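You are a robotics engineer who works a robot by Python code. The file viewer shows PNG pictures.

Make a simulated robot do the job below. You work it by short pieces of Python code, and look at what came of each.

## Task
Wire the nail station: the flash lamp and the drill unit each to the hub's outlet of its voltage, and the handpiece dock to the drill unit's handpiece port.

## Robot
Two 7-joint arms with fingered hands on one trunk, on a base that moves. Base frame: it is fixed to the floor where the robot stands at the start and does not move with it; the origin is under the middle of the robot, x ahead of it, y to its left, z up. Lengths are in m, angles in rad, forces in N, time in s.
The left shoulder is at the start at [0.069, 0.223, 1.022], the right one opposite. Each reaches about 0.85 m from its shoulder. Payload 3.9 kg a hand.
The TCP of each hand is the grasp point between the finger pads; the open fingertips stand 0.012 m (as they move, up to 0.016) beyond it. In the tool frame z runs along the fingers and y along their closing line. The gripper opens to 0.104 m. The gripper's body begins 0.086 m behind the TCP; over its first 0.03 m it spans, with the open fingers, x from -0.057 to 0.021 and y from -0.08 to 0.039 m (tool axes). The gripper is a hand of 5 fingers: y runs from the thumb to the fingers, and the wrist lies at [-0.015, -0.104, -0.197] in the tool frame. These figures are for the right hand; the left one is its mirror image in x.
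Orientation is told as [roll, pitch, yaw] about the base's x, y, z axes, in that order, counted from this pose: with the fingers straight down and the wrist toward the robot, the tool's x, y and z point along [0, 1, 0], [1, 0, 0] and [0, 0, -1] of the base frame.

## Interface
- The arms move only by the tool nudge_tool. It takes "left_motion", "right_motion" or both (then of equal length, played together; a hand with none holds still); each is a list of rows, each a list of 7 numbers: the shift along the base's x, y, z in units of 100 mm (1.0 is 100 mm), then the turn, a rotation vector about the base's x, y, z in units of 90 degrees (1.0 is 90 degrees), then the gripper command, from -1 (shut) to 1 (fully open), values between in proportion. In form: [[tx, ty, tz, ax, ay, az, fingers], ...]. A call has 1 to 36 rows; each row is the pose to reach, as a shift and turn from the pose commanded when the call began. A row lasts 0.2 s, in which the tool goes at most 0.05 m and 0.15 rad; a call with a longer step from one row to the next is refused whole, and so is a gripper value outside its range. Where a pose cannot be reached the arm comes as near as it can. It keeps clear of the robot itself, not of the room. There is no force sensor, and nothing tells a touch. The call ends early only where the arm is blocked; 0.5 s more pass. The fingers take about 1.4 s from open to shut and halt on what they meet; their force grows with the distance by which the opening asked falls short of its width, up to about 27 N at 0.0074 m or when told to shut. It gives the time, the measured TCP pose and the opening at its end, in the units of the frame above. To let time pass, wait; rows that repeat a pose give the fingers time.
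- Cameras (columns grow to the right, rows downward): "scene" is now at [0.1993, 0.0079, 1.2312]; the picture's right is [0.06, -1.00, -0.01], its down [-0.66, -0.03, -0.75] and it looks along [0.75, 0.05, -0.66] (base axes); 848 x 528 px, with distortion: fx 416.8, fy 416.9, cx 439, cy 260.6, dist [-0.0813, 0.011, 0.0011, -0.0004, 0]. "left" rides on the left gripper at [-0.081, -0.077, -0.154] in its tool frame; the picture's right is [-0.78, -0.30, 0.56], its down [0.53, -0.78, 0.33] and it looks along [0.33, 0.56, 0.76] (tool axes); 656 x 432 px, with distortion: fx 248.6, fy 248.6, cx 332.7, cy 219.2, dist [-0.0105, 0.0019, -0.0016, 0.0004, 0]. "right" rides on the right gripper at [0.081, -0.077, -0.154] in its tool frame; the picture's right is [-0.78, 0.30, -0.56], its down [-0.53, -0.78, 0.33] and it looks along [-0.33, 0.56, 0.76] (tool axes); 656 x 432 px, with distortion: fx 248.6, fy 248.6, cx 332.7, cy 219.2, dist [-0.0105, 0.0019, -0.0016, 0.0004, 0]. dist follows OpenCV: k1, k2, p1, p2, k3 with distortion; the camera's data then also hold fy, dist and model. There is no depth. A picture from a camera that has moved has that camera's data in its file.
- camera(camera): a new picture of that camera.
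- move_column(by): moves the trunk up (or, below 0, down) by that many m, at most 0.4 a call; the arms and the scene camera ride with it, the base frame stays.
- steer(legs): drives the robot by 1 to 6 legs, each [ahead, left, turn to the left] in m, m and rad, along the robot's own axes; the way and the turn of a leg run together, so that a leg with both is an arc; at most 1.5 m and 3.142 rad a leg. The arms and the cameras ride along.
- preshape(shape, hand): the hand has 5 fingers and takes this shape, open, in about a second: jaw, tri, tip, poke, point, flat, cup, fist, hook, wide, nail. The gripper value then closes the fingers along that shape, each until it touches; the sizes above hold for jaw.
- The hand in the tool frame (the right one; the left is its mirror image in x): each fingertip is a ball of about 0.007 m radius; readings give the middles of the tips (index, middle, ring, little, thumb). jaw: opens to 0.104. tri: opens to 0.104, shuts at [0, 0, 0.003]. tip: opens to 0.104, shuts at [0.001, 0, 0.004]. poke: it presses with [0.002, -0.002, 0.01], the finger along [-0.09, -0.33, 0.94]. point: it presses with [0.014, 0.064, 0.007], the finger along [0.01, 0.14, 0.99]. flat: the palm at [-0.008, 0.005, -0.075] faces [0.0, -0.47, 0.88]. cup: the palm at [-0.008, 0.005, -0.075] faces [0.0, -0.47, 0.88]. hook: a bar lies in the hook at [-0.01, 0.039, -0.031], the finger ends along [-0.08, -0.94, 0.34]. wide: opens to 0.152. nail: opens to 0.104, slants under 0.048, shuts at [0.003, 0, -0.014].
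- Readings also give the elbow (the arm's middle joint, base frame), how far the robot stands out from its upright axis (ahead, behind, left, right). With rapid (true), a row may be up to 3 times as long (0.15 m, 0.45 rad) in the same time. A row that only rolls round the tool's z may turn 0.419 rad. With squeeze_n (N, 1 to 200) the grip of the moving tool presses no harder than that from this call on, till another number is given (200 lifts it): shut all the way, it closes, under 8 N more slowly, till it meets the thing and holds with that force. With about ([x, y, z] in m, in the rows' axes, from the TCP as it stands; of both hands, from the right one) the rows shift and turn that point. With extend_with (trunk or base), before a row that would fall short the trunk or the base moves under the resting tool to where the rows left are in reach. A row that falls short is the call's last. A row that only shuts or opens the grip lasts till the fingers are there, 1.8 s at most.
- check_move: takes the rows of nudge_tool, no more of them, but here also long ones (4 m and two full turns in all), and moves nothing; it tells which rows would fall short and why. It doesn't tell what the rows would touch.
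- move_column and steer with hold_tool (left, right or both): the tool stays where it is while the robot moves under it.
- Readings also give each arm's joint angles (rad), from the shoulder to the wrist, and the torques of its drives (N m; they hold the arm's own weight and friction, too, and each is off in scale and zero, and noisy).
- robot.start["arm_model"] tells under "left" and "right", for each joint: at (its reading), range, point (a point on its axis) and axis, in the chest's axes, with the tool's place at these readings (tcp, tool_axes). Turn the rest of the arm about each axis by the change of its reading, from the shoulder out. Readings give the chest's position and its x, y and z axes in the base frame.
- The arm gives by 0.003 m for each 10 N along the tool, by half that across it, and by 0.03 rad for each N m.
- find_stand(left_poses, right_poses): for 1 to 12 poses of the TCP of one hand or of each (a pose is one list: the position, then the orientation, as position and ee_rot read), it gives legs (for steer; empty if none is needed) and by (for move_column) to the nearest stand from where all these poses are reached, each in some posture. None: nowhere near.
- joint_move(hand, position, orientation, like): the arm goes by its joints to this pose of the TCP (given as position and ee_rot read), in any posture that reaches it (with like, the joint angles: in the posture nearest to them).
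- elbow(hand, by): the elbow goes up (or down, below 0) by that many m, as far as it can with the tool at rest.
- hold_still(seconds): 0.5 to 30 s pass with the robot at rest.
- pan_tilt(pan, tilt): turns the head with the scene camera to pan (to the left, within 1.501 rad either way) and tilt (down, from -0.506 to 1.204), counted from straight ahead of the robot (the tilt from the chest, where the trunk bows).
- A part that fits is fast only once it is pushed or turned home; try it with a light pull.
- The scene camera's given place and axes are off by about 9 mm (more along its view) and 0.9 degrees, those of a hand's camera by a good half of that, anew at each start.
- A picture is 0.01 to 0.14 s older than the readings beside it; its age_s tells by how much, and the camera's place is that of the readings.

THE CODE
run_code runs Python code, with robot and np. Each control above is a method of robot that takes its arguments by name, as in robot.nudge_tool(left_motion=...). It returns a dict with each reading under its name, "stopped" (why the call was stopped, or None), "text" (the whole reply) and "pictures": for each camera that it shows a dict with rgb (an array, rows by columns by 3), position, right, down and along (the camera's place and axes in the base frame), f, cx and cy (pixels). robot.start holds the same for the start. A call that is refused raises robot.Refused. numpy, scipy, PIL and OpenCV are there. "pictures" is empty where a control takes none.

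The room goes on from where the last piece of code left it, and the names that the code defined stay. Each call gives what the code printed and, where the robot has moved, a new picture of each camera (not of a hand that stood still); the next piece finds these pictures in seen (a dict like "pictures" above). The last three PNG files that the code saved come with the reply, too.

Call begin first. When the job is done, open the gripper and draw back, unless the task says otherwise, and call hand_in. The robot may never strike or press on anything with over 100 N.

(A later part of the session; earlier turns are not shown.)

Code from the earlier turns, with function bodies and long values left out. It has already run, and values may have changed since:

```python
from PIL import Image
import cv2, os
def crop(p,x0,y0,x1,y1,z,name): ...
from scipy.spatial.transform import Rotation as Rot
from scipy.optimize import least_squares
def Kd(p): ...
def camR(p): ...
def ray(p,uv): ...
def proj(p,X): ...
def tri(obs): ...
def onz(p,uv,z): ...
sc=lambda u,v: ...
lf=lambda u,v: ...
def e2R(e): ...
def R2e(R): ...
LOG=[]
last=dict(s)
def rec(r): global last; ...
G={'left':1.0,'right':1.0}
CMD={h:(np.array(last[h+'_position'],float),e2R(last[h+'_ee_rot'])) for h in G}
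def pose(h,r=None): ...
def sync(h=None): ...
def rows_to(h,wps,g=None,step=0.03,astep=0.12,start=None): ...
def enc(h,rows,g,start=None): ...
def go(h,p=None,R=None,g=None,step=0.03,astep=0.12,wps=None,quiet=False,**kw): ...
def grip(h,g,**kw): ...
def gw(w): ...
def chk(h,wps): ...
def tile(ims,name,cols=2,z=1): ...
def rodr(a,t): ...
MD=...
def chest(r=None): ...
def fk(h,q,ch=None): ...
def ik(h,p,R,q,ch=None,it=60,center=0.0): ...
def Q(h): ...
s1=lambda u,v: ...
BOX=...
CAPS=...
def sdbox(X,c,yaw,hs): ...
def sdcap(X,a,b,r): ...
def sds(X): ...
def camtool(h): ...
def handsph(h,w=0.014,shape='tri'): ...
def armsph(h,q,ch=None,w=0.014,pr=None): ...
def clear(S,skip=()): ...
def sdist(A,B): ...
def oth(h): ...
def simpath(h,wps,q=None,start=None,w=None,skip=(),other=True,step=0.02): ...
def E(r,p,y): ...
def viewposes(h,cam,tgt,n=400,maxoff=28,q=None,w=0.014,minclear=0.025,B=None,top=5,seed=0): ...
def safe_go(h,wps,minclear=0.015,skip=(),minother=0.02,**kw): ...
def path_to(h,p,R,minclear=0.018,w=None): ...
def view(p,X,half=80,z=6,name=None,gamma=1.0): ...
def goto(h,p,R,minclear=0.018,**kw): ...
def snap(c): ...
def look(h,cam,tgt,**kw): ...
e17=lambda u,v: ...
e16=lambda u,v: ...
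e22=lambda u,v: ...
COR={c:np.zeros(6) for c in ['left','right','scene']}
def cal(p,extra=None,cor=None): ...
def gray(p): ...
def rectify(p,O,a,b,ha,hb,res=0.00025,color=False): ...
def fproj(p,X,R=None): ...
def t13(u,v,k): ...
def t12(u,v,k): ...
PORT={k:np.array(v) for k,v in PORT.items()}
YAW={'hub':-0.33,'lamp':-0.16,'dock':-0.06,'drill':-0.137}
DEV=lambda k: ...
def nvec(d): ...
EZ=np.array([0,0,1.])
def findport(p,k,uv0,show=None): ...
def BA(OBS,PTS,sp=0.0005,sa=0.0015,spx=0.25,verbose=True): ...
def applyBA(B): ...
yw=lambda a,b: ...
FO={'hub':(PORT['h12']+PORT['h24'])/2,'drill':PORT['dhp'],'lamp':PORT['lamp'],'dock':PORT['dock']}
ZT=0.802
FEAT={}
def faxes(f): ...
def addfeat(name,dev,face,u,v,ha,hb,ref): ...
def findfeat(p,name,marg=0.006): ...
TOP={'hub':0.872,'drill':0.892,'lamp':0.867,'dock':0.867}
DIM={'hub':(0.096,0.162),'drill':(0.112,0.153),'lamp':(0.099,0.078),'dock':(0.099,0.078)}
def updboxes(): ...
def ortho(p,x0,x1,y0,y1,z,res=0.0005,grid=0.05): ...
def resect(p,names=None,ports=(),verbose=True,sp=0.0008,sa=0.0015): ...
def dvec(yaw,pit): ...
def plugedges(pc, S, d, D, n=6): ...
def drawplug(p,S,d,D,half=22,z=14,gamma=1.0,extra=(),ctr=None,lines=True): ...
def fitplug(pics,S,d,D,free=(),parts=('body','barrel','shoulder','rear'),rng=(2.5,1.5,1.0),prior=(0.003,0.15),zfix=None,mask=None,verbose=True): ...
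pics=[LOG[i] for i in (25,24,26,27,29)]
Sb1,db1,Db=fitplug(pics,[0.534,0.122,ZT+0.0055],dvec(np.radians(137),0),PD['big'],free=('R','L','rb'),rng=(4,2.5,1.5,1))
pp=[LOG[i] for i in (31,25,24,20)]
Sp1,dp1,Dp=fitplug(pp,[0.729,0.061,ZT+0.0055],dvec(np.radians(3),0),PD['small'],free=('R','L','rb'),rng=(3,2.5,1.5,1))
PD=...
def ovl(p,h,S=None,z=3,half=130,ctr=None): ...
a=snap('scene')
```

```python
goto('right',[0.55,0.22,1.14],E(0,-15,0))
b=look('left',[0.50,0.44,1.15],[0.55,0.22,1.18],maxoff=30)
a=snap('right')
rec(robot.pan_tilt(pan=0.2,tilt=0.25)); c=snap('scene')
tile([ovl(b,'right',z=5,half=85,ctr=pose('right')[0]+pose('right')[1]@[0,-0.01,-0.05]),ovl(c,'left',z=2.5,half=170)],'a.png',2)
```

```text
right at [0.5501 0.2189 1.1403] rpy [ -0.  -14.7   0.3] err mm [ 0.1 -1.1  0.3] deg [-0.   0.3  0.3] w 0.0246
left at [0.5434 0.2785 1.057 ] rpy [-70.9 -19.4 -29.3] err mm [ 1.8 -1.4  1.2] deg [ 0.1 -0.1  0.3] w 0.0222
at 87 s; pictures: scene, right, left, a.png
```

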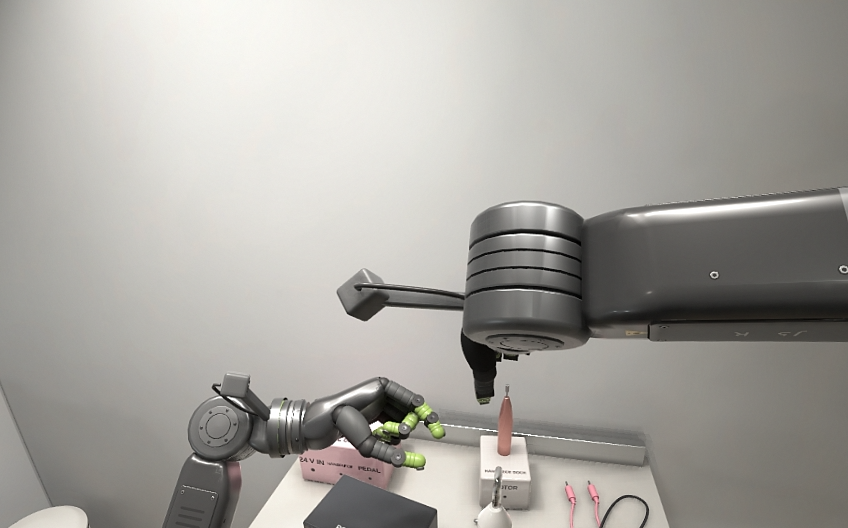

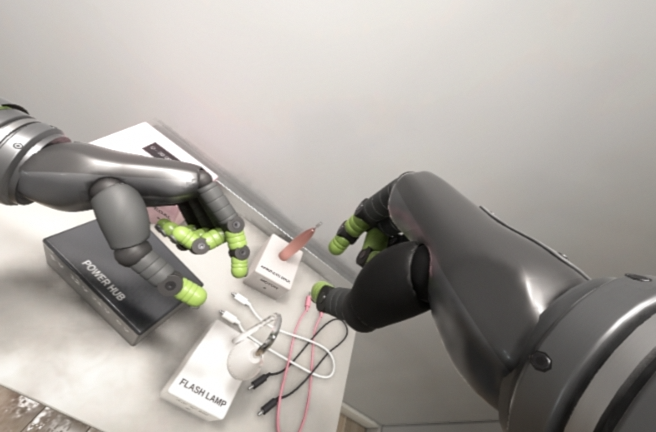

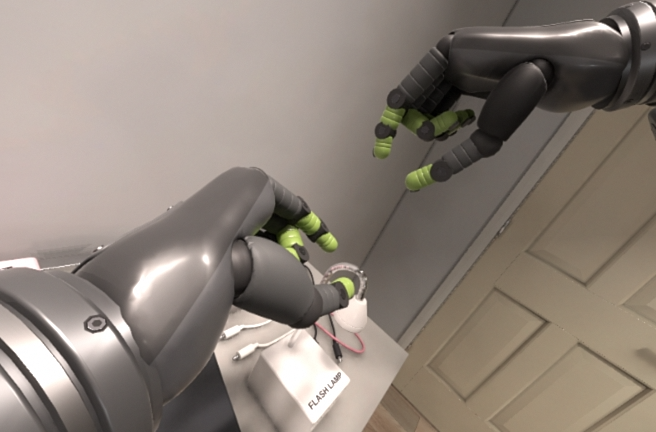

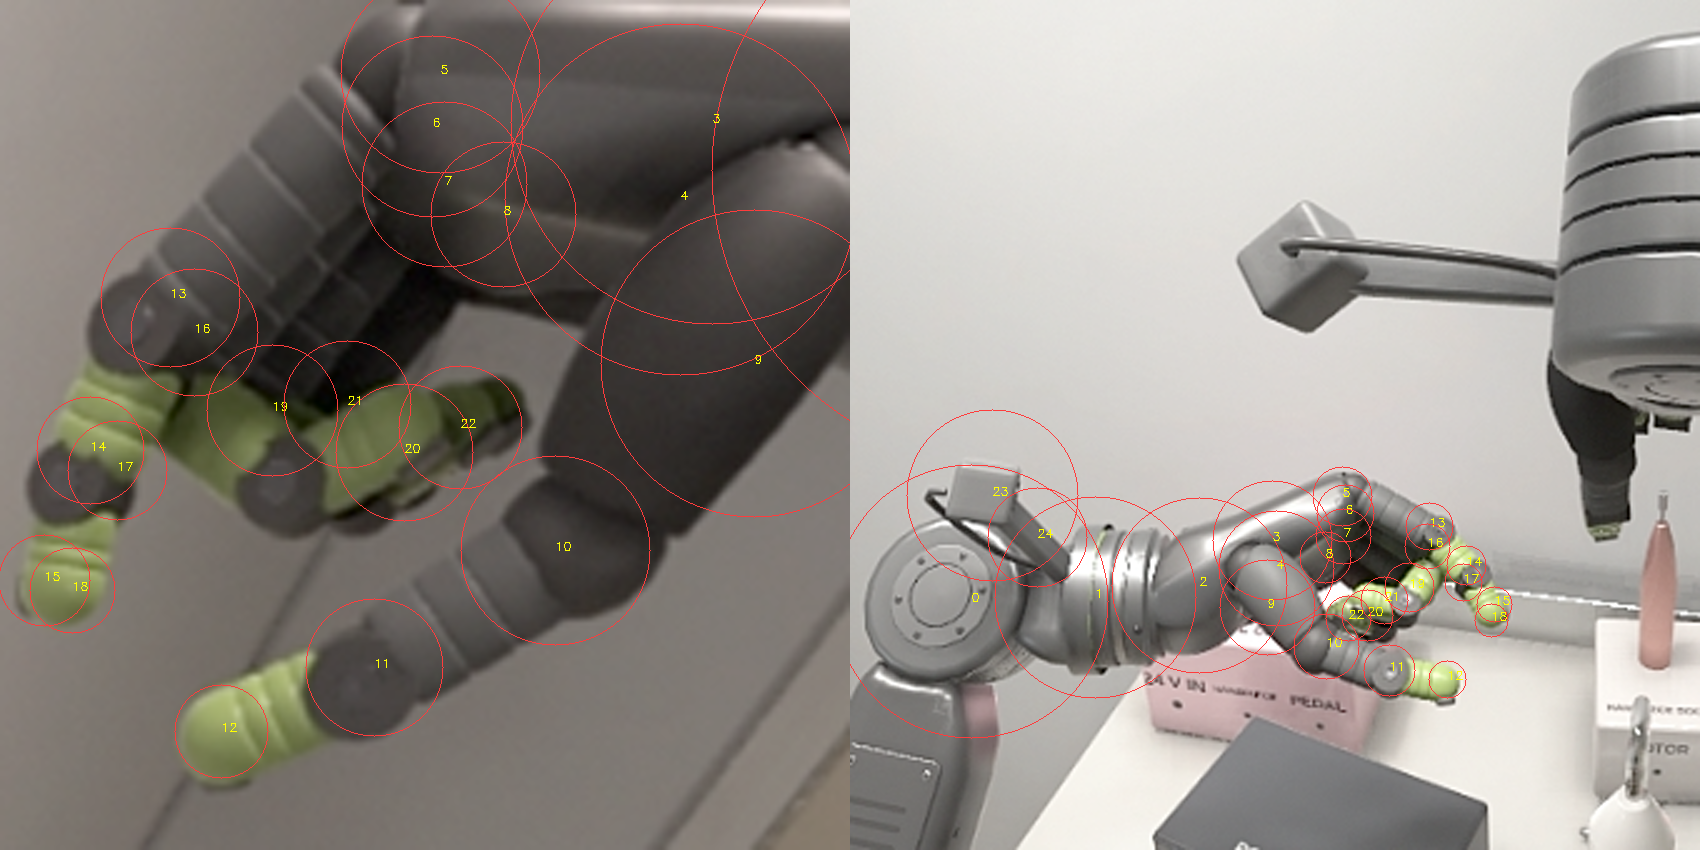

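```python
def handsph(h,w=0.014,shape='tip'):
    y=w/2+0.0074
    S=[[-0.015,-0.104,-0.197,0.052],[-0.015,-0.071,-0.153,0.04],[-0.015,-0.04,-0.118,0.036],[-0.003,-0.008,-0.1,0.028],[-0.032,-0.008,-0.1,0.028],
       [0.011,0.022,-0.082,0.014],[-0.008,0.024,-0.082,0.014],[-0.028,0.022,-0.082,0.014],[-0.046,0.015,-0.088,0.013],
       [0.002,-0.036,-0.076,0.02],[0.002,-0.03-y*0.3,-0.048,0.014],[0,-0.015-y*0.75,-0.019,0.0105],[0,-y,0.003,0.0075],
       [0.007,0.026+y*0.45,-0.036,0.0105],[0.004,0.011+y*0.8,-0.012,0.009],[0.001,y,0.004,0.0075],
       [-0.009,0.03,-0.04,0.0105],[-0.009,0.008,-0.031,0.0095],[-0.009,-0.003,-0.047,0.008],
       [-0.027,0.026,-0.043,0.0105],[-0.025,0.004,-0.038,0.0095],[-0.043,0.016,-0.052,0.0105],[-0.039,0.0,-0.047,0.0095],
       [0.085,-0.083,-0.163,0.024],[0.05,-0.08,-0.16,0.016],[0.009,0.025+y*0.2,-0.059,0.0105],[0.001,-0.022-y*0.5,-0.033,0.0105],[0.07,-0.1,-0.19,0.02]]
    S=np.array(S)
    if h=='left': S[:,0]*=-1
    return S
def gR(h,d,tau,rho=0):
    # d plug direction; tau tilt (deg); rho roll about d (deg, >0 takes the wrist to the right)
    d=np.array(d,float); up=EZ-d*d[2]; up/=np.linalg.norm(up); t=np.radians(tau)
    x=d*np.cos(t)+up*np.sin(t); z=d*np.sin(t)-up*np.cos(t)
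    if h=='left': x=-x
    R=np.c_[x,np.cross(z,x),z]
    return Rot.from_rotvec(d*np.radians(rho)).as_matrix()@R
BASE0=np.array(last['robot x, y, heading']); CH0=chest()
def chest_at(x,y,th,dz=0):
    Rz=Rot.from_euler('z',th-BASE0[2]).as_matrix(); return np.r_[x,y,dz]+Rz@(CH0[0]-np.r_[BASE0[:2],0]),Rz@CH0[1]
SEED={'left':[[1.4,0.85,-0.47,1.76,1.08,-1.5,0.5],[1.0,0.6,-1.0,1.6,0.5,-1.0,-1.0],[1.2,0.6,-1.0,1.6,1.0,-1.2,2.0],[1.2,0.6,-1.0,1.6,-2.0,1.2,-1.5],[1.2,0.6,-1.0,1.6,-2.0,1.2,1.5],[0.6,0.5,-0.5,1.8,0,0.5,2.0]],
 'right':[[1.4,0.85,-0.47,1.76,1.08,-1.5,0.5],[1.0,0.6,-1.0,1.6,0.5,-1.0,-1.0],[1.2,0.6,-1.0,1.6,1.0,-1.2,2.0],[1.2,0.6,-1.0,1.6,-2.0,1.2,-1.5],[1.2,0.6,-1.0,1.6,-2.0,1.2,1.5],[0.6,0.5,-0.5,1.8,0,0.5,2.0]]}
def allik(h,p,R,ch=None,w=0.012,skip=()):
    ch=ch or chest(); out=[]; lo,hi=MD[h]['rng'].T
    for s_ in SEED[h]:
        q,e=ik(h,p,R,s_,ch,it=50,center=0.15)
        if e<0.001:
            c=clear(armsph(h,q,ch,w,(p,R)),skip); out.append((np.minimum(q-lo,hi-q).min().round(2),c,q.round(2)))
    return sorted(out,key=lambda o:-o[0])
GO=0.0135  # pinch centre behind the shoulder
def tcp_for(h,S,d,R,go_=None): return S-d*(GO if go_ is None else go_)-R@np.array([0,0,0.0035])
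for k in ['lamp','h12','h24','d24','dhp','dock']:
    n,l=nvec(DEV(k))
    for h in G:
        for rho in ([-45,-25,0] if h=='left' else [-25,0,25,45]):
            R=gR(h,n,25,rho); p=tcp_for(h,PORT[k],n,R); o=allik(h,p,R)
            S=handsph(h,0.012); S=np.c_[S[:,:3]@R.T+p,S[:,3]]; S=np.delete(S,[12,15],0)
            print(k,h,rho,clear(S),o[0] if o else None)
```

```text
lamp left -45 (0.0074, 'lamp', 13) (np.float64(0.37), (0.0049, 'lamp', 15), array([ 1.7 ,  0.5 , -2.  ,  2.15,  1.  , -1.18, -2.6 ]))
lamp left -25 (0.0074, 'lamp', 13) (np.float64(0.5), (0.0049, 'lamp', 15), array([ 1.73,  0.26, -1.99,  2.01, -1.96,  1.5 ,  0.49]))
lamp left 0 (0.0074, 'lamp', 13) (np.float64(0.3), (0.0049, 'lamp', 15), array([ 1.82, -0.1 , -2.14,  1.76, -1.69,  1.7 ,  0.42]))
lamp right -25 (0.0074, 'lamp', 13) None
lamp right 0 (0.0074, 'lamp', 13) (np.float64(0.15), (0.0049, 'lamp', 15), array([ 1.76, -0.25, -2.08,  1.56,  1.46, -1.76, -2.78]))
lamp right 25 (0.0074, 'lamp', 13) (np.float64(0.46), (0.0049, 'lamp', 15), array([ 1.72,  0.06, -1.96,  1.86, -1.89,  1.51,  0.5 ]))
lamp right 45 (0.0074, 'lamp', 13) (np.float64(0.49), (0.0049, 'lamp', 15), array([ 1.49,  0.35, -1.77,  2.03, -2.17,  1.38,  0.48]))
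h12 left -45 (0.0074, 'hub', 13) (np.float64(0.52), (0.0049, 'hub', 15), array([ 0.74,  1.05, -0.79,  1.99,  1.08, -1.34,  2.41]))
h12 left -25 (0.0074, 'hub', 13) (np.float64(0.43), (0.0049, 'hub', 15), array([ 1.3 ,  1.03, -1.5 ,  2.09, -2.26,  1.43, -0.43]))
h12 left 0 (0.0074, 'hub', 13) (np.float64(0.34), (0.0049, 'hub', 15), array([ 1.7 ,  0.71, -2.08,  2.09, -2.34,  1.67, -0.11]))
h12 right -25 (0.0074, 'hub', 13) None
h12 right 0 (0.0074, 'hub', 13) None
h12 right 25 (0.0074, 'hub', 13) None
h12 right 45 (0.0074, 'hub', 13) (np.float64(0.03), (0.0049, 'hub', 15), array([ 1.49, -0.37, -1.76,  1.11,  1.14, -1.37, -2.64]))
h24 left -45 (0.0074, 'hub', 13) (np.float64(0.47), (0.0049, 'hub', 15), array([ 0.7 ,  0.95, -0.76,  2.04,  0.99, -1.44,  2.49]))
h24 left -25 (0.0074, 'hub', 13) (np.float64(0.4), (0.0049, 'hub', 15), array([ 1.38,  0.93, -1.61,  2.11, -2.26,  1.47, -0.3 ]))
h24 left 0 (0.0074, 'hub', 13) (np.float64(0.33), (0.0049, 'hub', 15), array([ 1.75,  0.57, -2.14,  2.08, -2.25,  1.68,  0.01]))
h24 right -25 (0.0074, 'hub', 13) None
h24 right 0 (0.0074, 'hub', 13) None
h24 right 25 (0.0074, 'hub', 13) None
h24 right 45 (0.0074, 'hub', 13) (np.float64(0.15), (0.0049, 'hub', 15), array([ 1.53, -0.25, -1.79,  1.32,  1.15, -1.36, -2.55]))
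d24 left -45 (0.0074, 'drill', 13) (np.float64(0.9), (0.0048, 'drill', 15), array([ 1.29,  0.97, -1.34,  1.32, -1.8 ,  1.1 , -0.89]))
d24 left -25 (0.0074, 'drill', 13) (np.float64(0.76), (0.0048, 'drill', 15), array([ 1.46,  0.89, -1.6 ,  1.41, -2.08,  1.24, -0.66]))
d24 left 0 (0.0073, 'drill', 13) (np.float64(0.54), (0.0048, 'drill', 15), array([ 1.61,  0.69, -1.93,  1.42, -2.27,  1.46, -0.47]))
d24 right -25 (0.0073, 'drill', 13) None
d24 right 0 (0.0073, 'drill', 13) None
d24 right 25 (0.0057, 'hub', 7) None
d24 right 45 (-0.0128, 'hub', 6) None
dhp left -45 (0.0074, 'drill', 13) (np.float64(0.89), (0.0049, 'drill', 15), array([ 1.32,  0.91, -1.39,  1.39, -1.85,  1.11, -0.74]))
dhp left -25 (0.0052, 'hub', 24) (np.float64(0.73), (0.0049, 'drill', 15), array([ 1.5 ,  0.8 , -1.66,  1.45, -2.08,  1.28, -0.54]))
dhp left 0 (-0.0043, 'hub', 10) (np.float64(0.5), (-0.0043, 'hub', 10), array([ 1.64,  0.57, -1.97,  1.41, -2.21,  1.51, -0.39]))
dhp right -25 (-0.0028, 'hub', 17) None
dhp right 0 (-0.0178, 'hub', 17) None
dhp right 25 (-0.0253, 'hub', 17) None
dhp right 45 (-0.03, 'hub', 19) None
dock left -45 (-0.0273, 'arc', 0) (np.float64(0.71), (-0.0335, 'arc', 33), array([ 1.46,  0.31, -1.62,  1.3 , -2.  ,  1.21, -0.08]))
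dock left -25 (-0.016, 'arc', 0) (np.float64(0.49), (-0.041, 'arc', 32), array([ 1.58,  0.09, -1.81,  1.1 , -1.94,  1.42, -0.11]))
dock left 0 (0.0074, 'dock', 13) (np.float64(0.14), (-0.0346, 'shade', 31), array([ 1.27, -0.26, -1.19,  0.63,  0.27, -1.85,  2.58]))
dock right -25 (0.0064, 'hub', 2) None
dock right 0 (0.0037, 'stem', 4) (np.float64(0.13), (-0.0411, 'shade', 31), array([ 1.25, -0.27, -1.24,  0.72,  0.26, -1.77,  2.46]))
dock right 25 (-0.0415, 'arc', 0) (np.float64(0.42), (-0.0474, 'arc', 33), array([ 1.56,  0.02, -1.78,  1.06, -1.98,  1.35, -0.33]))
dock right 45 (0.0074, 'dock', 13) (np.float64(0.62), (0.0049, 'dock', 15), array([ 1.45,  0.22, -1.59,  1.18, -1.94,  1.16, -0.37]))
at 87 s; pictures: none, as the robot has not moved
```

```python
def cordpt(pics,X0,t,sign=1,hw=0.008,wid=0.0018):
    # find cord centre near X0 with tangent t by intersecting the planes seen in each picture
    A=[];b=[]; t=np.array(t,float)/np.linalg.norm(t); X0=np.array(X0,float)
    for p in pics:
        pc=cal(p); v=X0-pc['position']; v/=np.linalg.norm(v); a=np.cross(t,v); a/=np.linalg.norm(a)
        im=rectify(pc,X0,a,t,hw,0.003,0.0002).mean(0)*sign
        s_=np.arange(-15,16)*0.0002; k=(np.abs(s_)<=wid).astype(float); k-=k.mean()
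        c=np.correlate(im,k,'valid'); j=c.argmax(); off=(j-(len(c)-1)/2)*0.0002
        A.append(a); b.append(off)
    A=np.array(A); x=np.linalg.lstsq(np.vstack([A,t]),np.r_[b,0],rcond=None)[0]
    return X0+x,((A@x-b)*1e3).round(1)
for X,t in [([0.631,0.10,0.805],[0.1,-1,0]),([0.635,0.057,0.808],[0.1,-1,0]),([0.638,0.005,0.808],[-0.05,-1,0]),([0.606,-0.0335,0.805],[-1,0,0]),([0.618,-0.030,0.805],[-1,-0.5,0]),([0.582,-0.005,0.805],[0,1,0]),([0.59,0.11,0.804],[0.1,1,0])]:
    print(X,*cordpt([LOG[i] for i in (24,25,31,13)],X,t))
Image.fromarray(ortho(LOG[31],0.56,0.76,-0.08,0.12,0.806,0.0002,0.02)).save('a.png')
```

```text
[0.631, 0.1, 0.805] [0.6262 0.0995 0.8147] [-0.7 -1.   0.5  1.3]
[0.635, 0.057, 0.808] [0.6353 0.057  0.8086] [ 0.2 -0.  -0.  -0.1]
[0.638, 0.005, 0.808] [0.6367 0.0051 0.8086] [ 0.2 -0.  -0.1 -0.2]
[0.606, -0.0335, 0.805] [ 0.606  -0.0348  0.8054] [ 0.1  0.1 -0.4  0.2]
[0.618, -0.03, 0.805] [ 0.6201 -0.0341  0.802 ] [ 0.3 -0.2 -0.  -0.1]
[0.582, -0.005, 0.805] [ 0.5839 -0.005   0.8066] [-0.1 -0.   0.1  0.1]
[0.59, 0.11, 0.804] [0.5945 0.1096 0.8026] [-0.3 -0.4  0.3  0.5]
at 87 s; pictures: a.png
```

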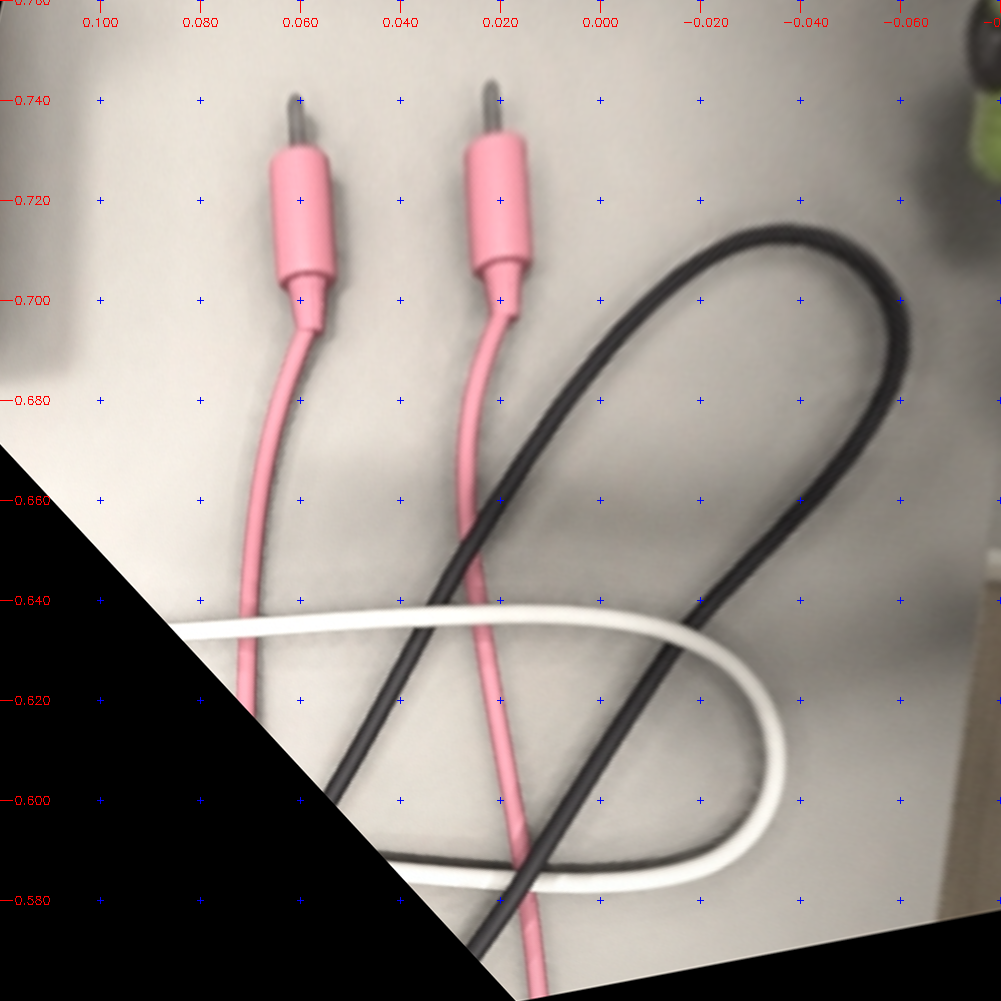

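```python
ZT=0.8012
# mean camera mount in the tool frame
CTM={}
for h in G:
    T=[];Rr=[]
    for p in LOG:
        if p['cam']==h and p['id'] not in (10,12):
            x,R=pose(h,p['rd']); T.append(R.T@(p['position']-x)); Rr.append(R.T@camR(p))
    CTM[h]=(np.mean(T,0),Rot.from_matrix(Rr).mean().as_matrix()); print(h,CTM[h][0],np.std(T,0))
CTM={h:(np.array([0.081*(1 if h=='right' else -1),-0.077,-0.154]),CTM[h][1]) for h in G}
def truepose(p):
    h=p['cam']; t,Rc=CTM[h]; c=COR[h]; t=t+Rc@c[:3]; Rc=Rc@Rot.from_rotvec(c[3:]).as_matrix()
    pc=cal(p); R=camR(pc)@Rc.T; return pc['position']-R@t,R
for i in range(27,31):
    p=LOG[i]; x,R=truepose(p); c=p['cmd']['right']; print(i,'true-cmd',((x-c[0])*1e3).round(1),np.degrees(Rot.from_matrix(R@c[1].T).as_rotvec()).round(2),'read-true',((pose('right',p['rd'])[0]-x)*1e3).round(1))
goto('left',[0.45,0.62,1.06],E(0,-15,-10))
rec(robot.pan_tilt(pan=0.0,tilt=0.7))
grip('right',gw(0.011))
Rw=E(0,0,-3); pw=np.array([0.6368,0.0068,0.8095])-Rw@[0,0,0.0035]
goto('right',pw+[0,0,0.03],Rw)
a=resect(snap('right')); x,R=truepose(a); print((x-CMD['right'][0])*1e3,np.degrees(Rot.from_matrix(R@Rw.T).as_rotvec()),last['right_fingertips'])
```

```text
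left [-0.0815 -0.0774 -0.1544] [0.0008 0.0008 0.0006]
right [ 0.0818 -0.0777 -0.1535] [0.0012 0.001  0.0012]
27 true-cmd [-1.   0.4 -0.7] [-0.14 -0.08  0.17] read-true [ 0.2 -1.3  0.5]
28 true-cmd [-1.1  1.3 -0.1] [0.01 0.2  0.03] read-true [ 0.7 -0.7  0.9]
29 true-cmd [-0.3 -0.8 -0.9] [ 0.01  0.13 -0.18] read-true [ 2.  -0.9 -0.1]
30 true-cmd [-1.3  0.  -2.1] [-0.22  0.02 -0.1 ] read-true [-0.5 -1.5 -0.4]
left at [0.4509 0.6211 1.0606] rpy [  0.2 -15.2 -10.2] err mm [0.9 1.1 0.6] deg [ 0.1 -0.3 -0.2] w 0.0222
right at [0.5479 0.2189 1.1406] rpy [ -0.1 -14.8   0.3] err mm [-2.1 -1.1  0.6] deg [-0.1  0.2  0.3] w 0.0097
right at [0.6361 0.004  0.8428] rpy [-0.1  0.2 -3.2] err mm [-0.7 -2.8 -0.2] deg [-0.   0.2 -0.2] w 0.0085
resect 37 right 3 max px 0.06 TkB [-0.2  0.1  0.1] [ 0.01  0.02 -0.04]
[-2.0993 -1.1504 -0.3672] [-0.099   0.2493 -0.0761] [[0.001, 0.0117, 0.0044], [-0.0094, -0.0037, -0.0467], [-0.025, -0.0065, -0.0541], [-0.0367, -0.0081, -0.0621], [0.0002, -0.0127, 0.0028]]
at 96 s; pictures: scene, right, left
```

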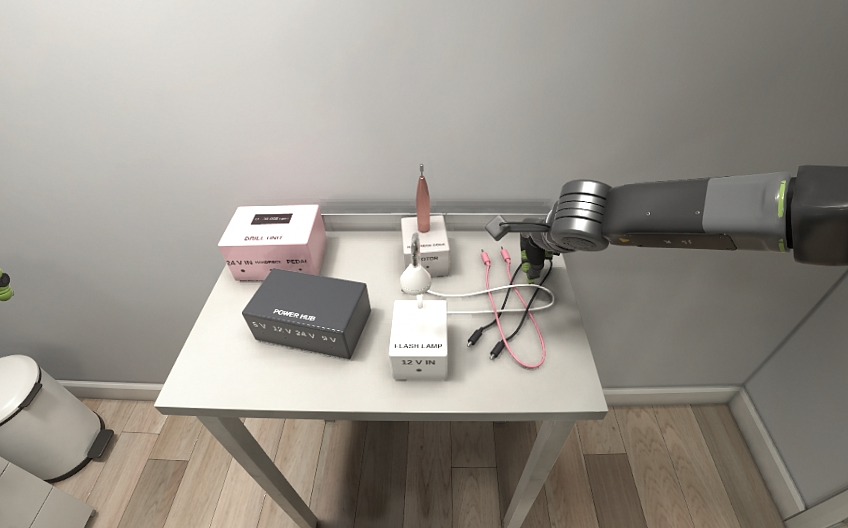

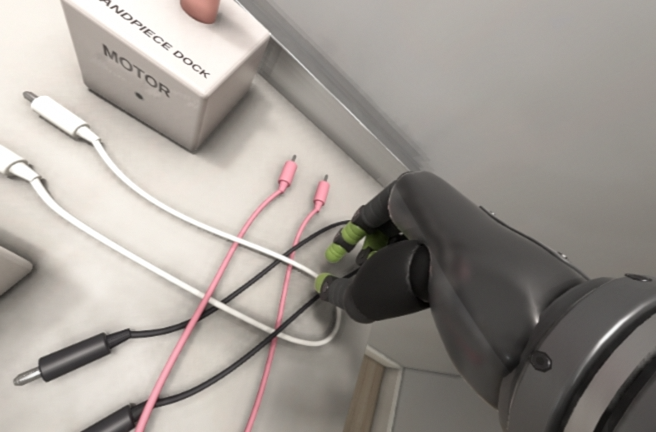

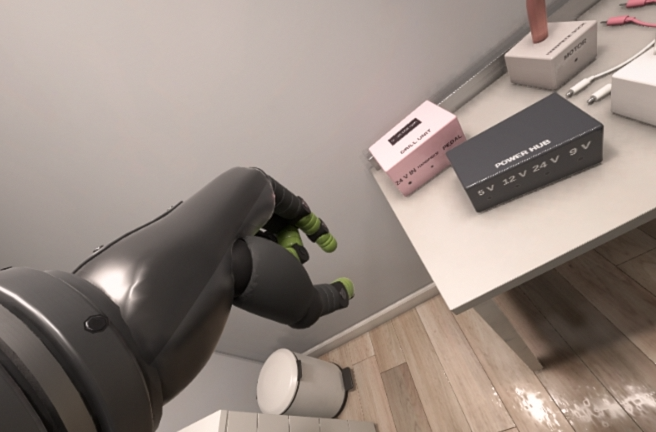

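```python
def tips(p,h=None,tp=None):
    h=h or p['cam']; x,R=tp or truepose(p); F=np.array(p['rd'][h+'_fingertips']); return F[[0,4]]@R.T+x
def showpts(p,X,ctr=None,half=40,z=8,gamma=0.8,rad=None):
    pc=cal(p); X=np.atleast_2d(X); u,v=fproj(pc,X.mean(0) if ctr is None else ctr)[0]; H,W=p['rgb'].shape[:2]
    x0=int(np.clip(u-half,0,W-2*half)); y0=int(np.clip(v-half,0,H-2*half))
    im=cv2.resize((255*(p['rgb'][y0:y0+2*half,x0:x0+2*half]/255.)**gamma).astype(np.uint8),None,fx=z,fy=z,interpolation=cv2.INTER_CUBIC)
    for k,(q,Xk) in enumerate(zip(fproj(pc,X),X)):
        c=tuple(map(int,np.round((q-[x0,y0]+0.5)*z-0.5))); cv2.drawMarker(im,c,(255,0,0),0,10)
        if rad is not None and rad[k]: cv2.circle(im,c,int(rad[k]/((Xk-pc['position'])@pc['along'])*pc['f']*z),(255,0,0),1)
    cv2.putText(im,f"#{p['id']} {p['cam']} x0={x0} y0={y0} z={z}",(5,15),0,0.5,(255,0,0),1)
    return im
off=np.array([0.002,0.001,0.0003])
go('right',pw+off+[0,0,0.004],Rw,step=0.008)
a=resect(snap('right')); x,R=truepose(a); print((x-pw)*1e3,tips(a))
c=resect(snap('scene'))
X=np.vstack([tips(a),[0.6367,0.0068,0.8086]])
tile([showpts(a,X,rad=[.0073,.0073,0]),showpts(c,X,rad=[.0073,.0073,0])],'a.png')
```

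```text
right at [0.6382 0.0061 0.8175] rpy [-0.1  0.2 -3.2] err mm [-0.6 -1.7  0.2] deg [-0.1  0.2 -0.2] w 0.0085
resect 38 right 1 max px 0.0 TkB [-0.  -0.  -0.1] [ 0. -0.  0.]
[-0.1647  0.3438  5.1209] [[0.6483 0.0075 0.8137]
 [0.6239 0.008  0.8154]]
resect 39 scene 18 max px 0.14 Tdped [ 0.1  0.5 -0.3] [ 0.05 -0.02  0.02]
at 98 s; pictures: scene, right, a.png
```

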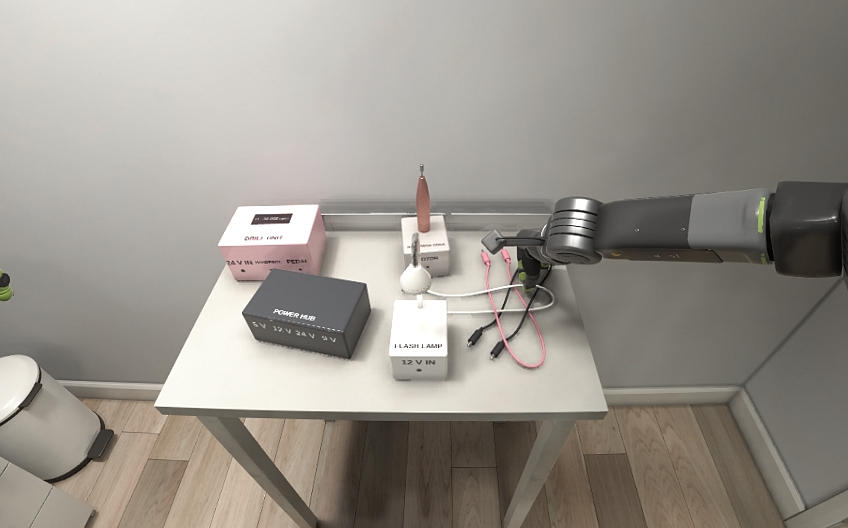

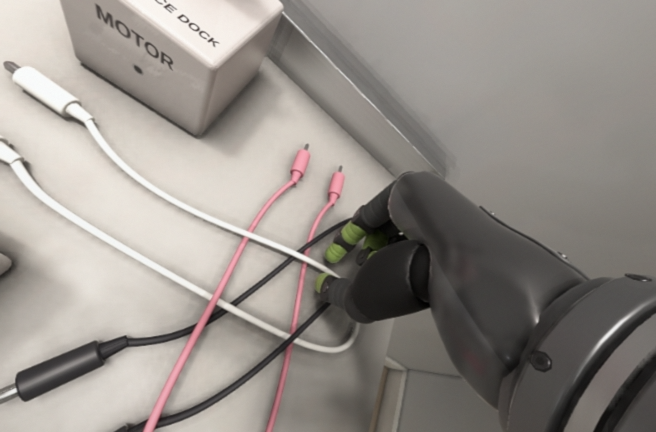

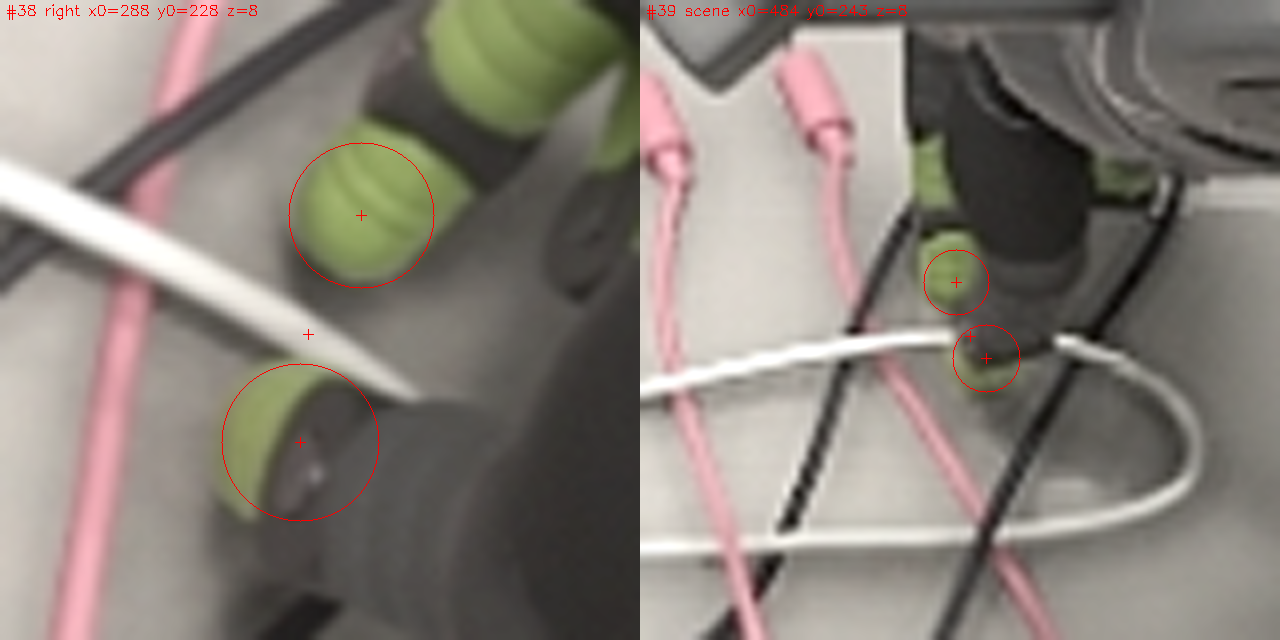

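```python
p1=CMD['right'][0]+[-0.0007,0,-0.005]
go('right',p1,Rw,step=0.003)
grip('right',-1,squeeze_n=10); print(last['right_fingertips'])
a=snap('right')
go('right',p1+[0,0,0.03],Rw,step=0.006); print(last['right_fingertips'])
b=snap('right')
tile([showpts(a,tips(a)),showpts(b,tips(b))],'a.png')
```

```text
right at [0.6367 0.0057 0.8121] rpy [-0.1  0.1 -3.2] err mm [-1.4 -2.1 -0.2] deg [-0.1  0.1 -0.2] w 0.0086
right at [0.6363 0.0059 0.8125] rpy [-0.1  0.2 -3.2] err mm [-1.8 -1.9  0.2] deg [-0.   0.2 -0.2] w 0.0002
[[0.0006, 0.0071, 0.0051], [-0.0094, -0.0037, -0.0467], [-0.025, -0.0065, -0.0541], [-0.0355, -0.0082, -0.0617], [-0.0004, -0.0064, 0.0035]]
right at [0.6374 0.0057 0.8426] rpy [-0.1  0.2 -3.2] err mm [-0.7 -2.1  0.3] deg [-0.1  0.2 -0.2] w 0.0002
[[0.0084, 0.0055, 0.0052], [-0.0092, -0.0029, -0.059], [-0.0252, -0.0055, -0.0648], [-0.0365, -0.006, -0.0713], [0.0057, -0.0079, 0.0039]]
at 101 s; pictures: scene, right, a.png
```

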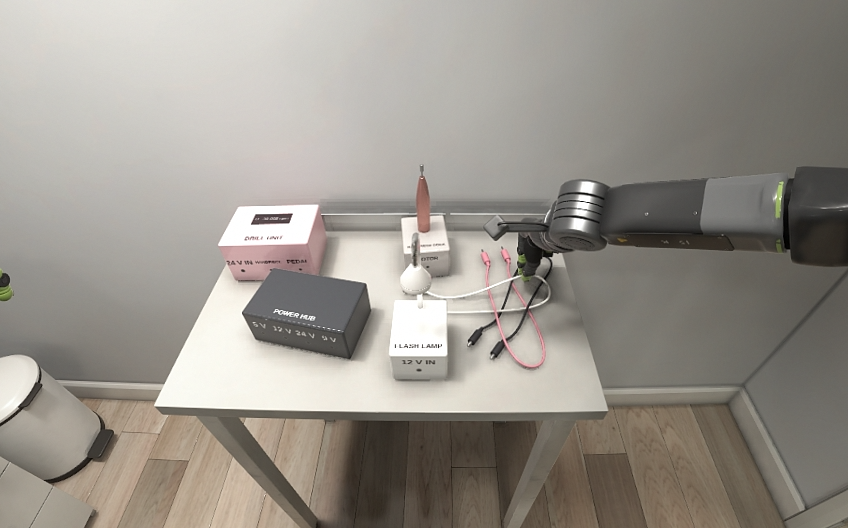

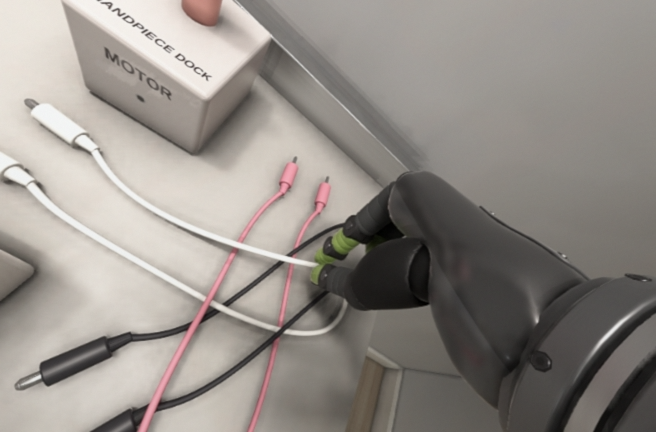

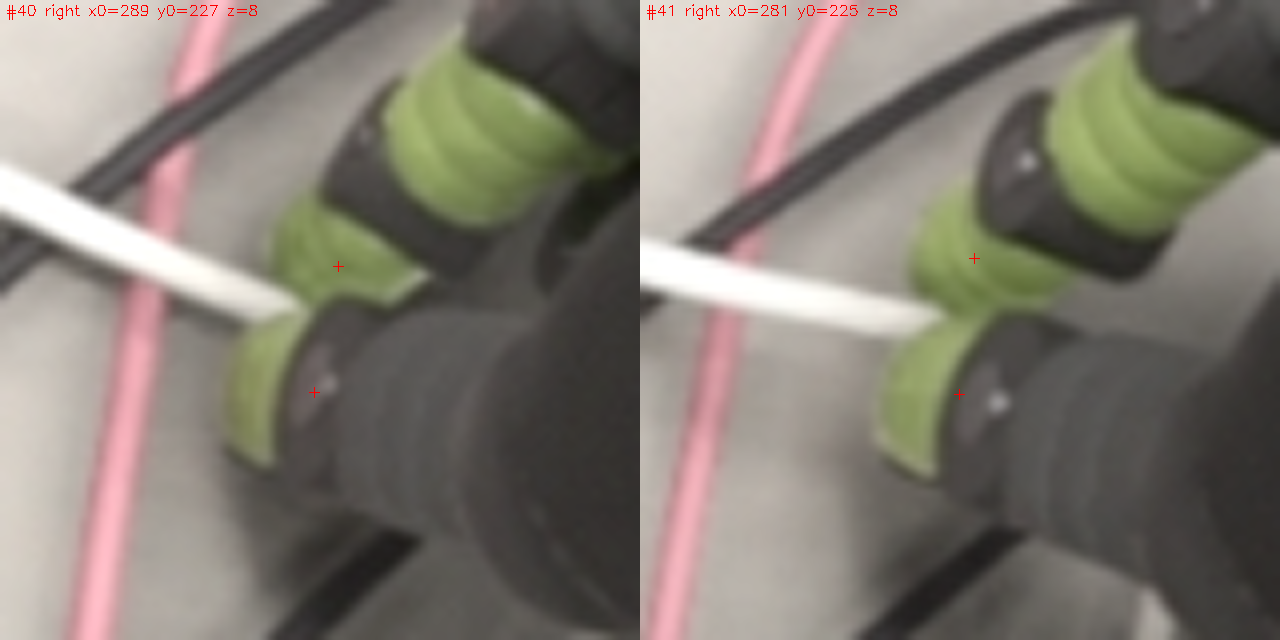

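```python
def sview(p=None,x0=430,y0=150,x1=680,y1=420,z=4,name='a.png'):
    p=p or snap('scene'); crop(p,x0,y0,x1,y1,z,name); return p
go('right',[0.615,0.0,0.93],Rw,step=0.008); print(last['right_fingertips'])
sview(x0=380,x1=630);
```

```text
right at [ 0.6122 -0.0019  0.9295] rpy [-0.1  0.2 -3.2] err mm [-2.8 -1.9 -0.5] deg [-0.1  0.2 -0.2] w 0.0002
[[0.0084, 0.0055, 0.0052], [-0.0092, -0.0029, -0.059], [-0.0248, -0.0044, -0.0653], [-0.0366, -0.0058, -0.0701], [0.0057, -0.0079, 0.0039]]
at 106 s; pictures: scene, right, a.png
```

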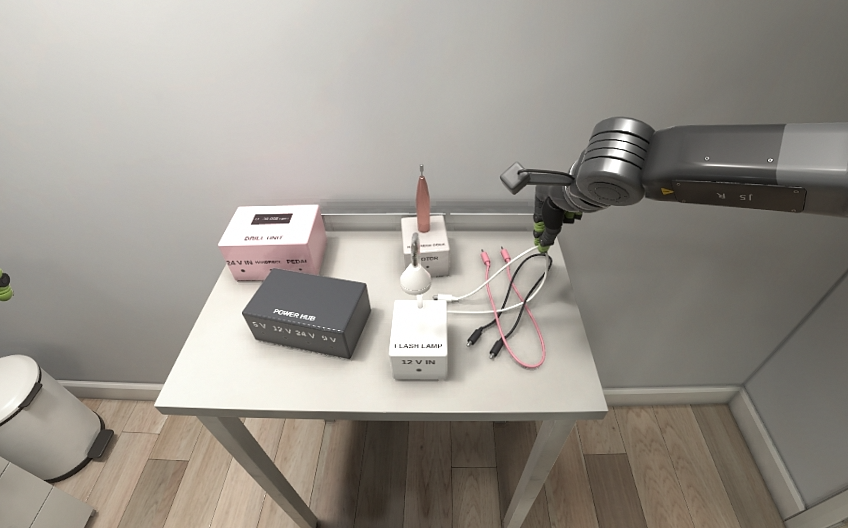

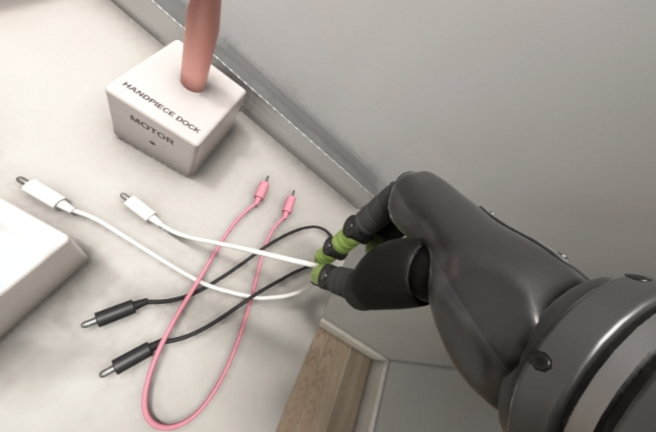

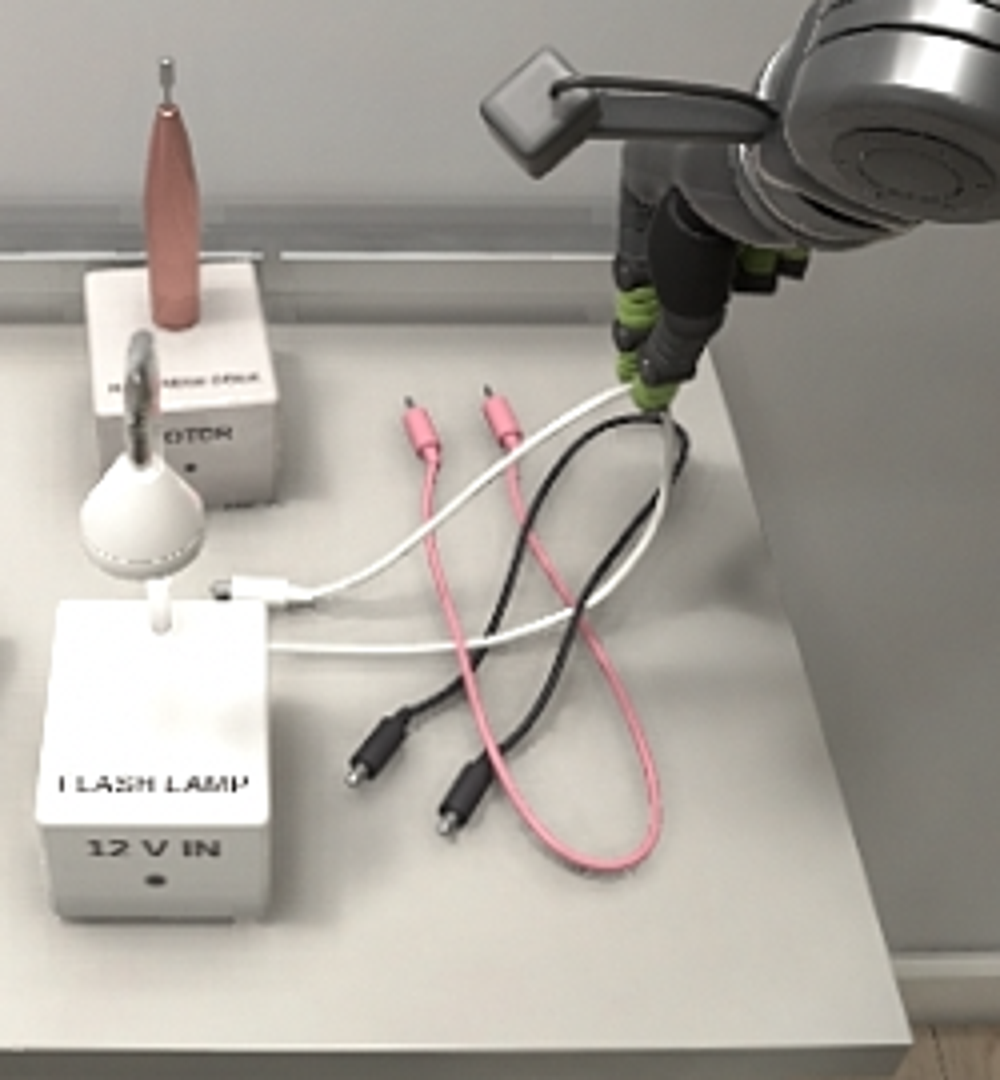

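```python
print(chk('right',[([0.60,-0.02,1.03],Rw),([0.60,0.0,1.12],E(0,-15,0)),([0.59,0.02,1.2],E(0,-35,0))]))
go('right',[0.60,-0.02,1.03],Rw,step=0.007)
sview(x0=400,x1=680,y0=130,y1=410,z=3.6);
```

```text
every row is in reach
right fingertips at the last pose, as now bent (base frame): [[0.596, 0.026, 1.199], [0.554, 0.009, 1.247], [0.549, -0.007, 1.251], [0.544, -0.019, 1.254], [0.585, 0.023, 1.192]]
right at [ 0.5986 -0.0214  1.0296] rpy [-0.1  0.2 -3.2] err mm [-1.4 -1.4 -0.4] deg [-0.   0.2 -0.2] w 0.0002
at 112 s; pictures: scene, right, a.png
```

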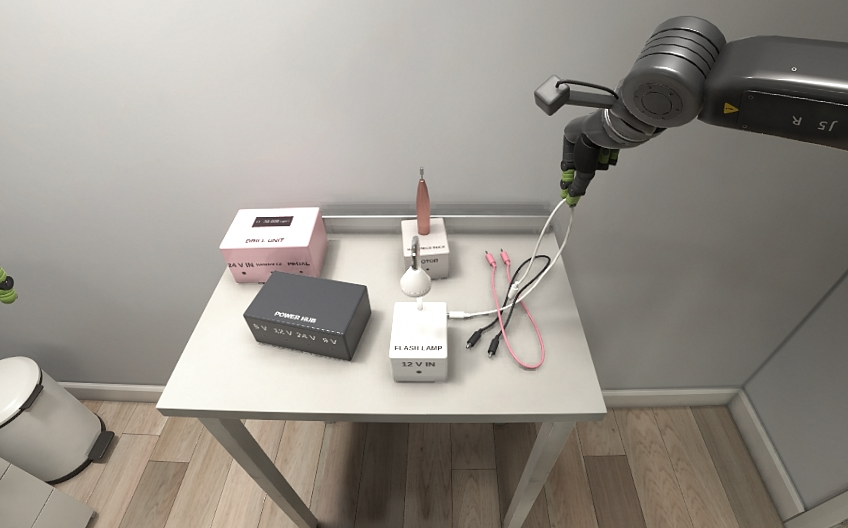

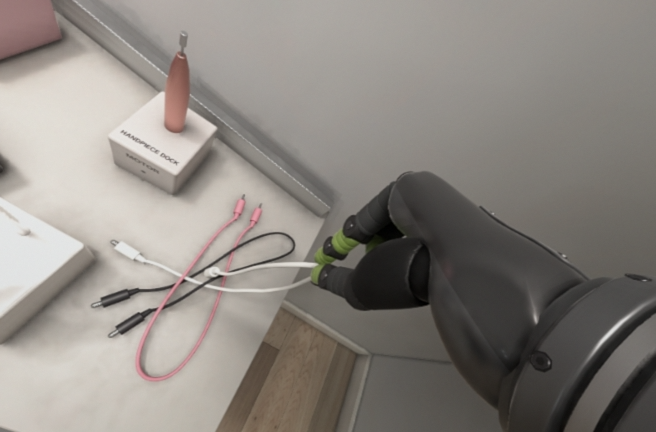

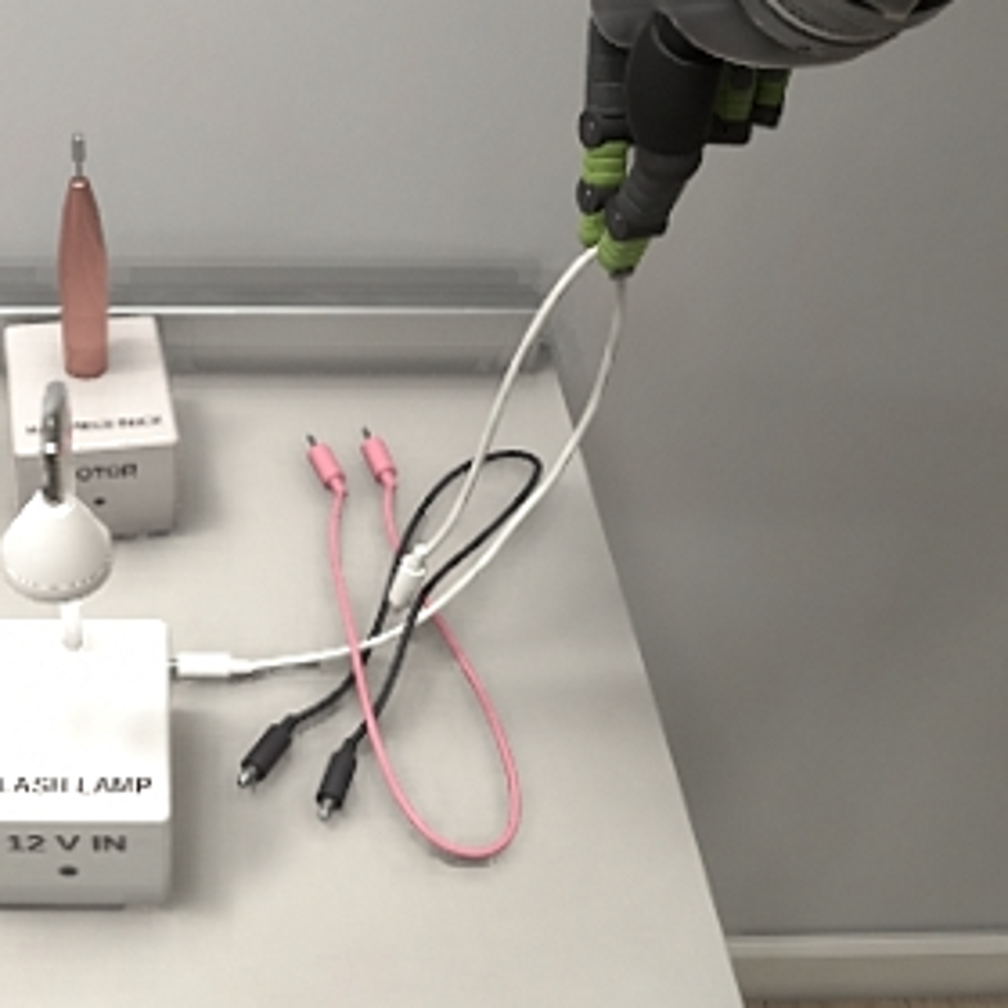

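```python
go('right',[0.595,-0.02,1.11],E(0,-12,-3),step=0.006,astep=0.02)
sview(x0=400,x1=680,y0=130,y1=410,z=3.6);
```

```text
right at [ 0.5934 -0.0215  1.11  ] rpy [ -0.2 -11.7  -3.2] err mm [-1.6 -1.5  0. ] deg [-0.2  0.3 -0.2] w 0.0002
at 116 s; pictures: scene, right, a.png
```

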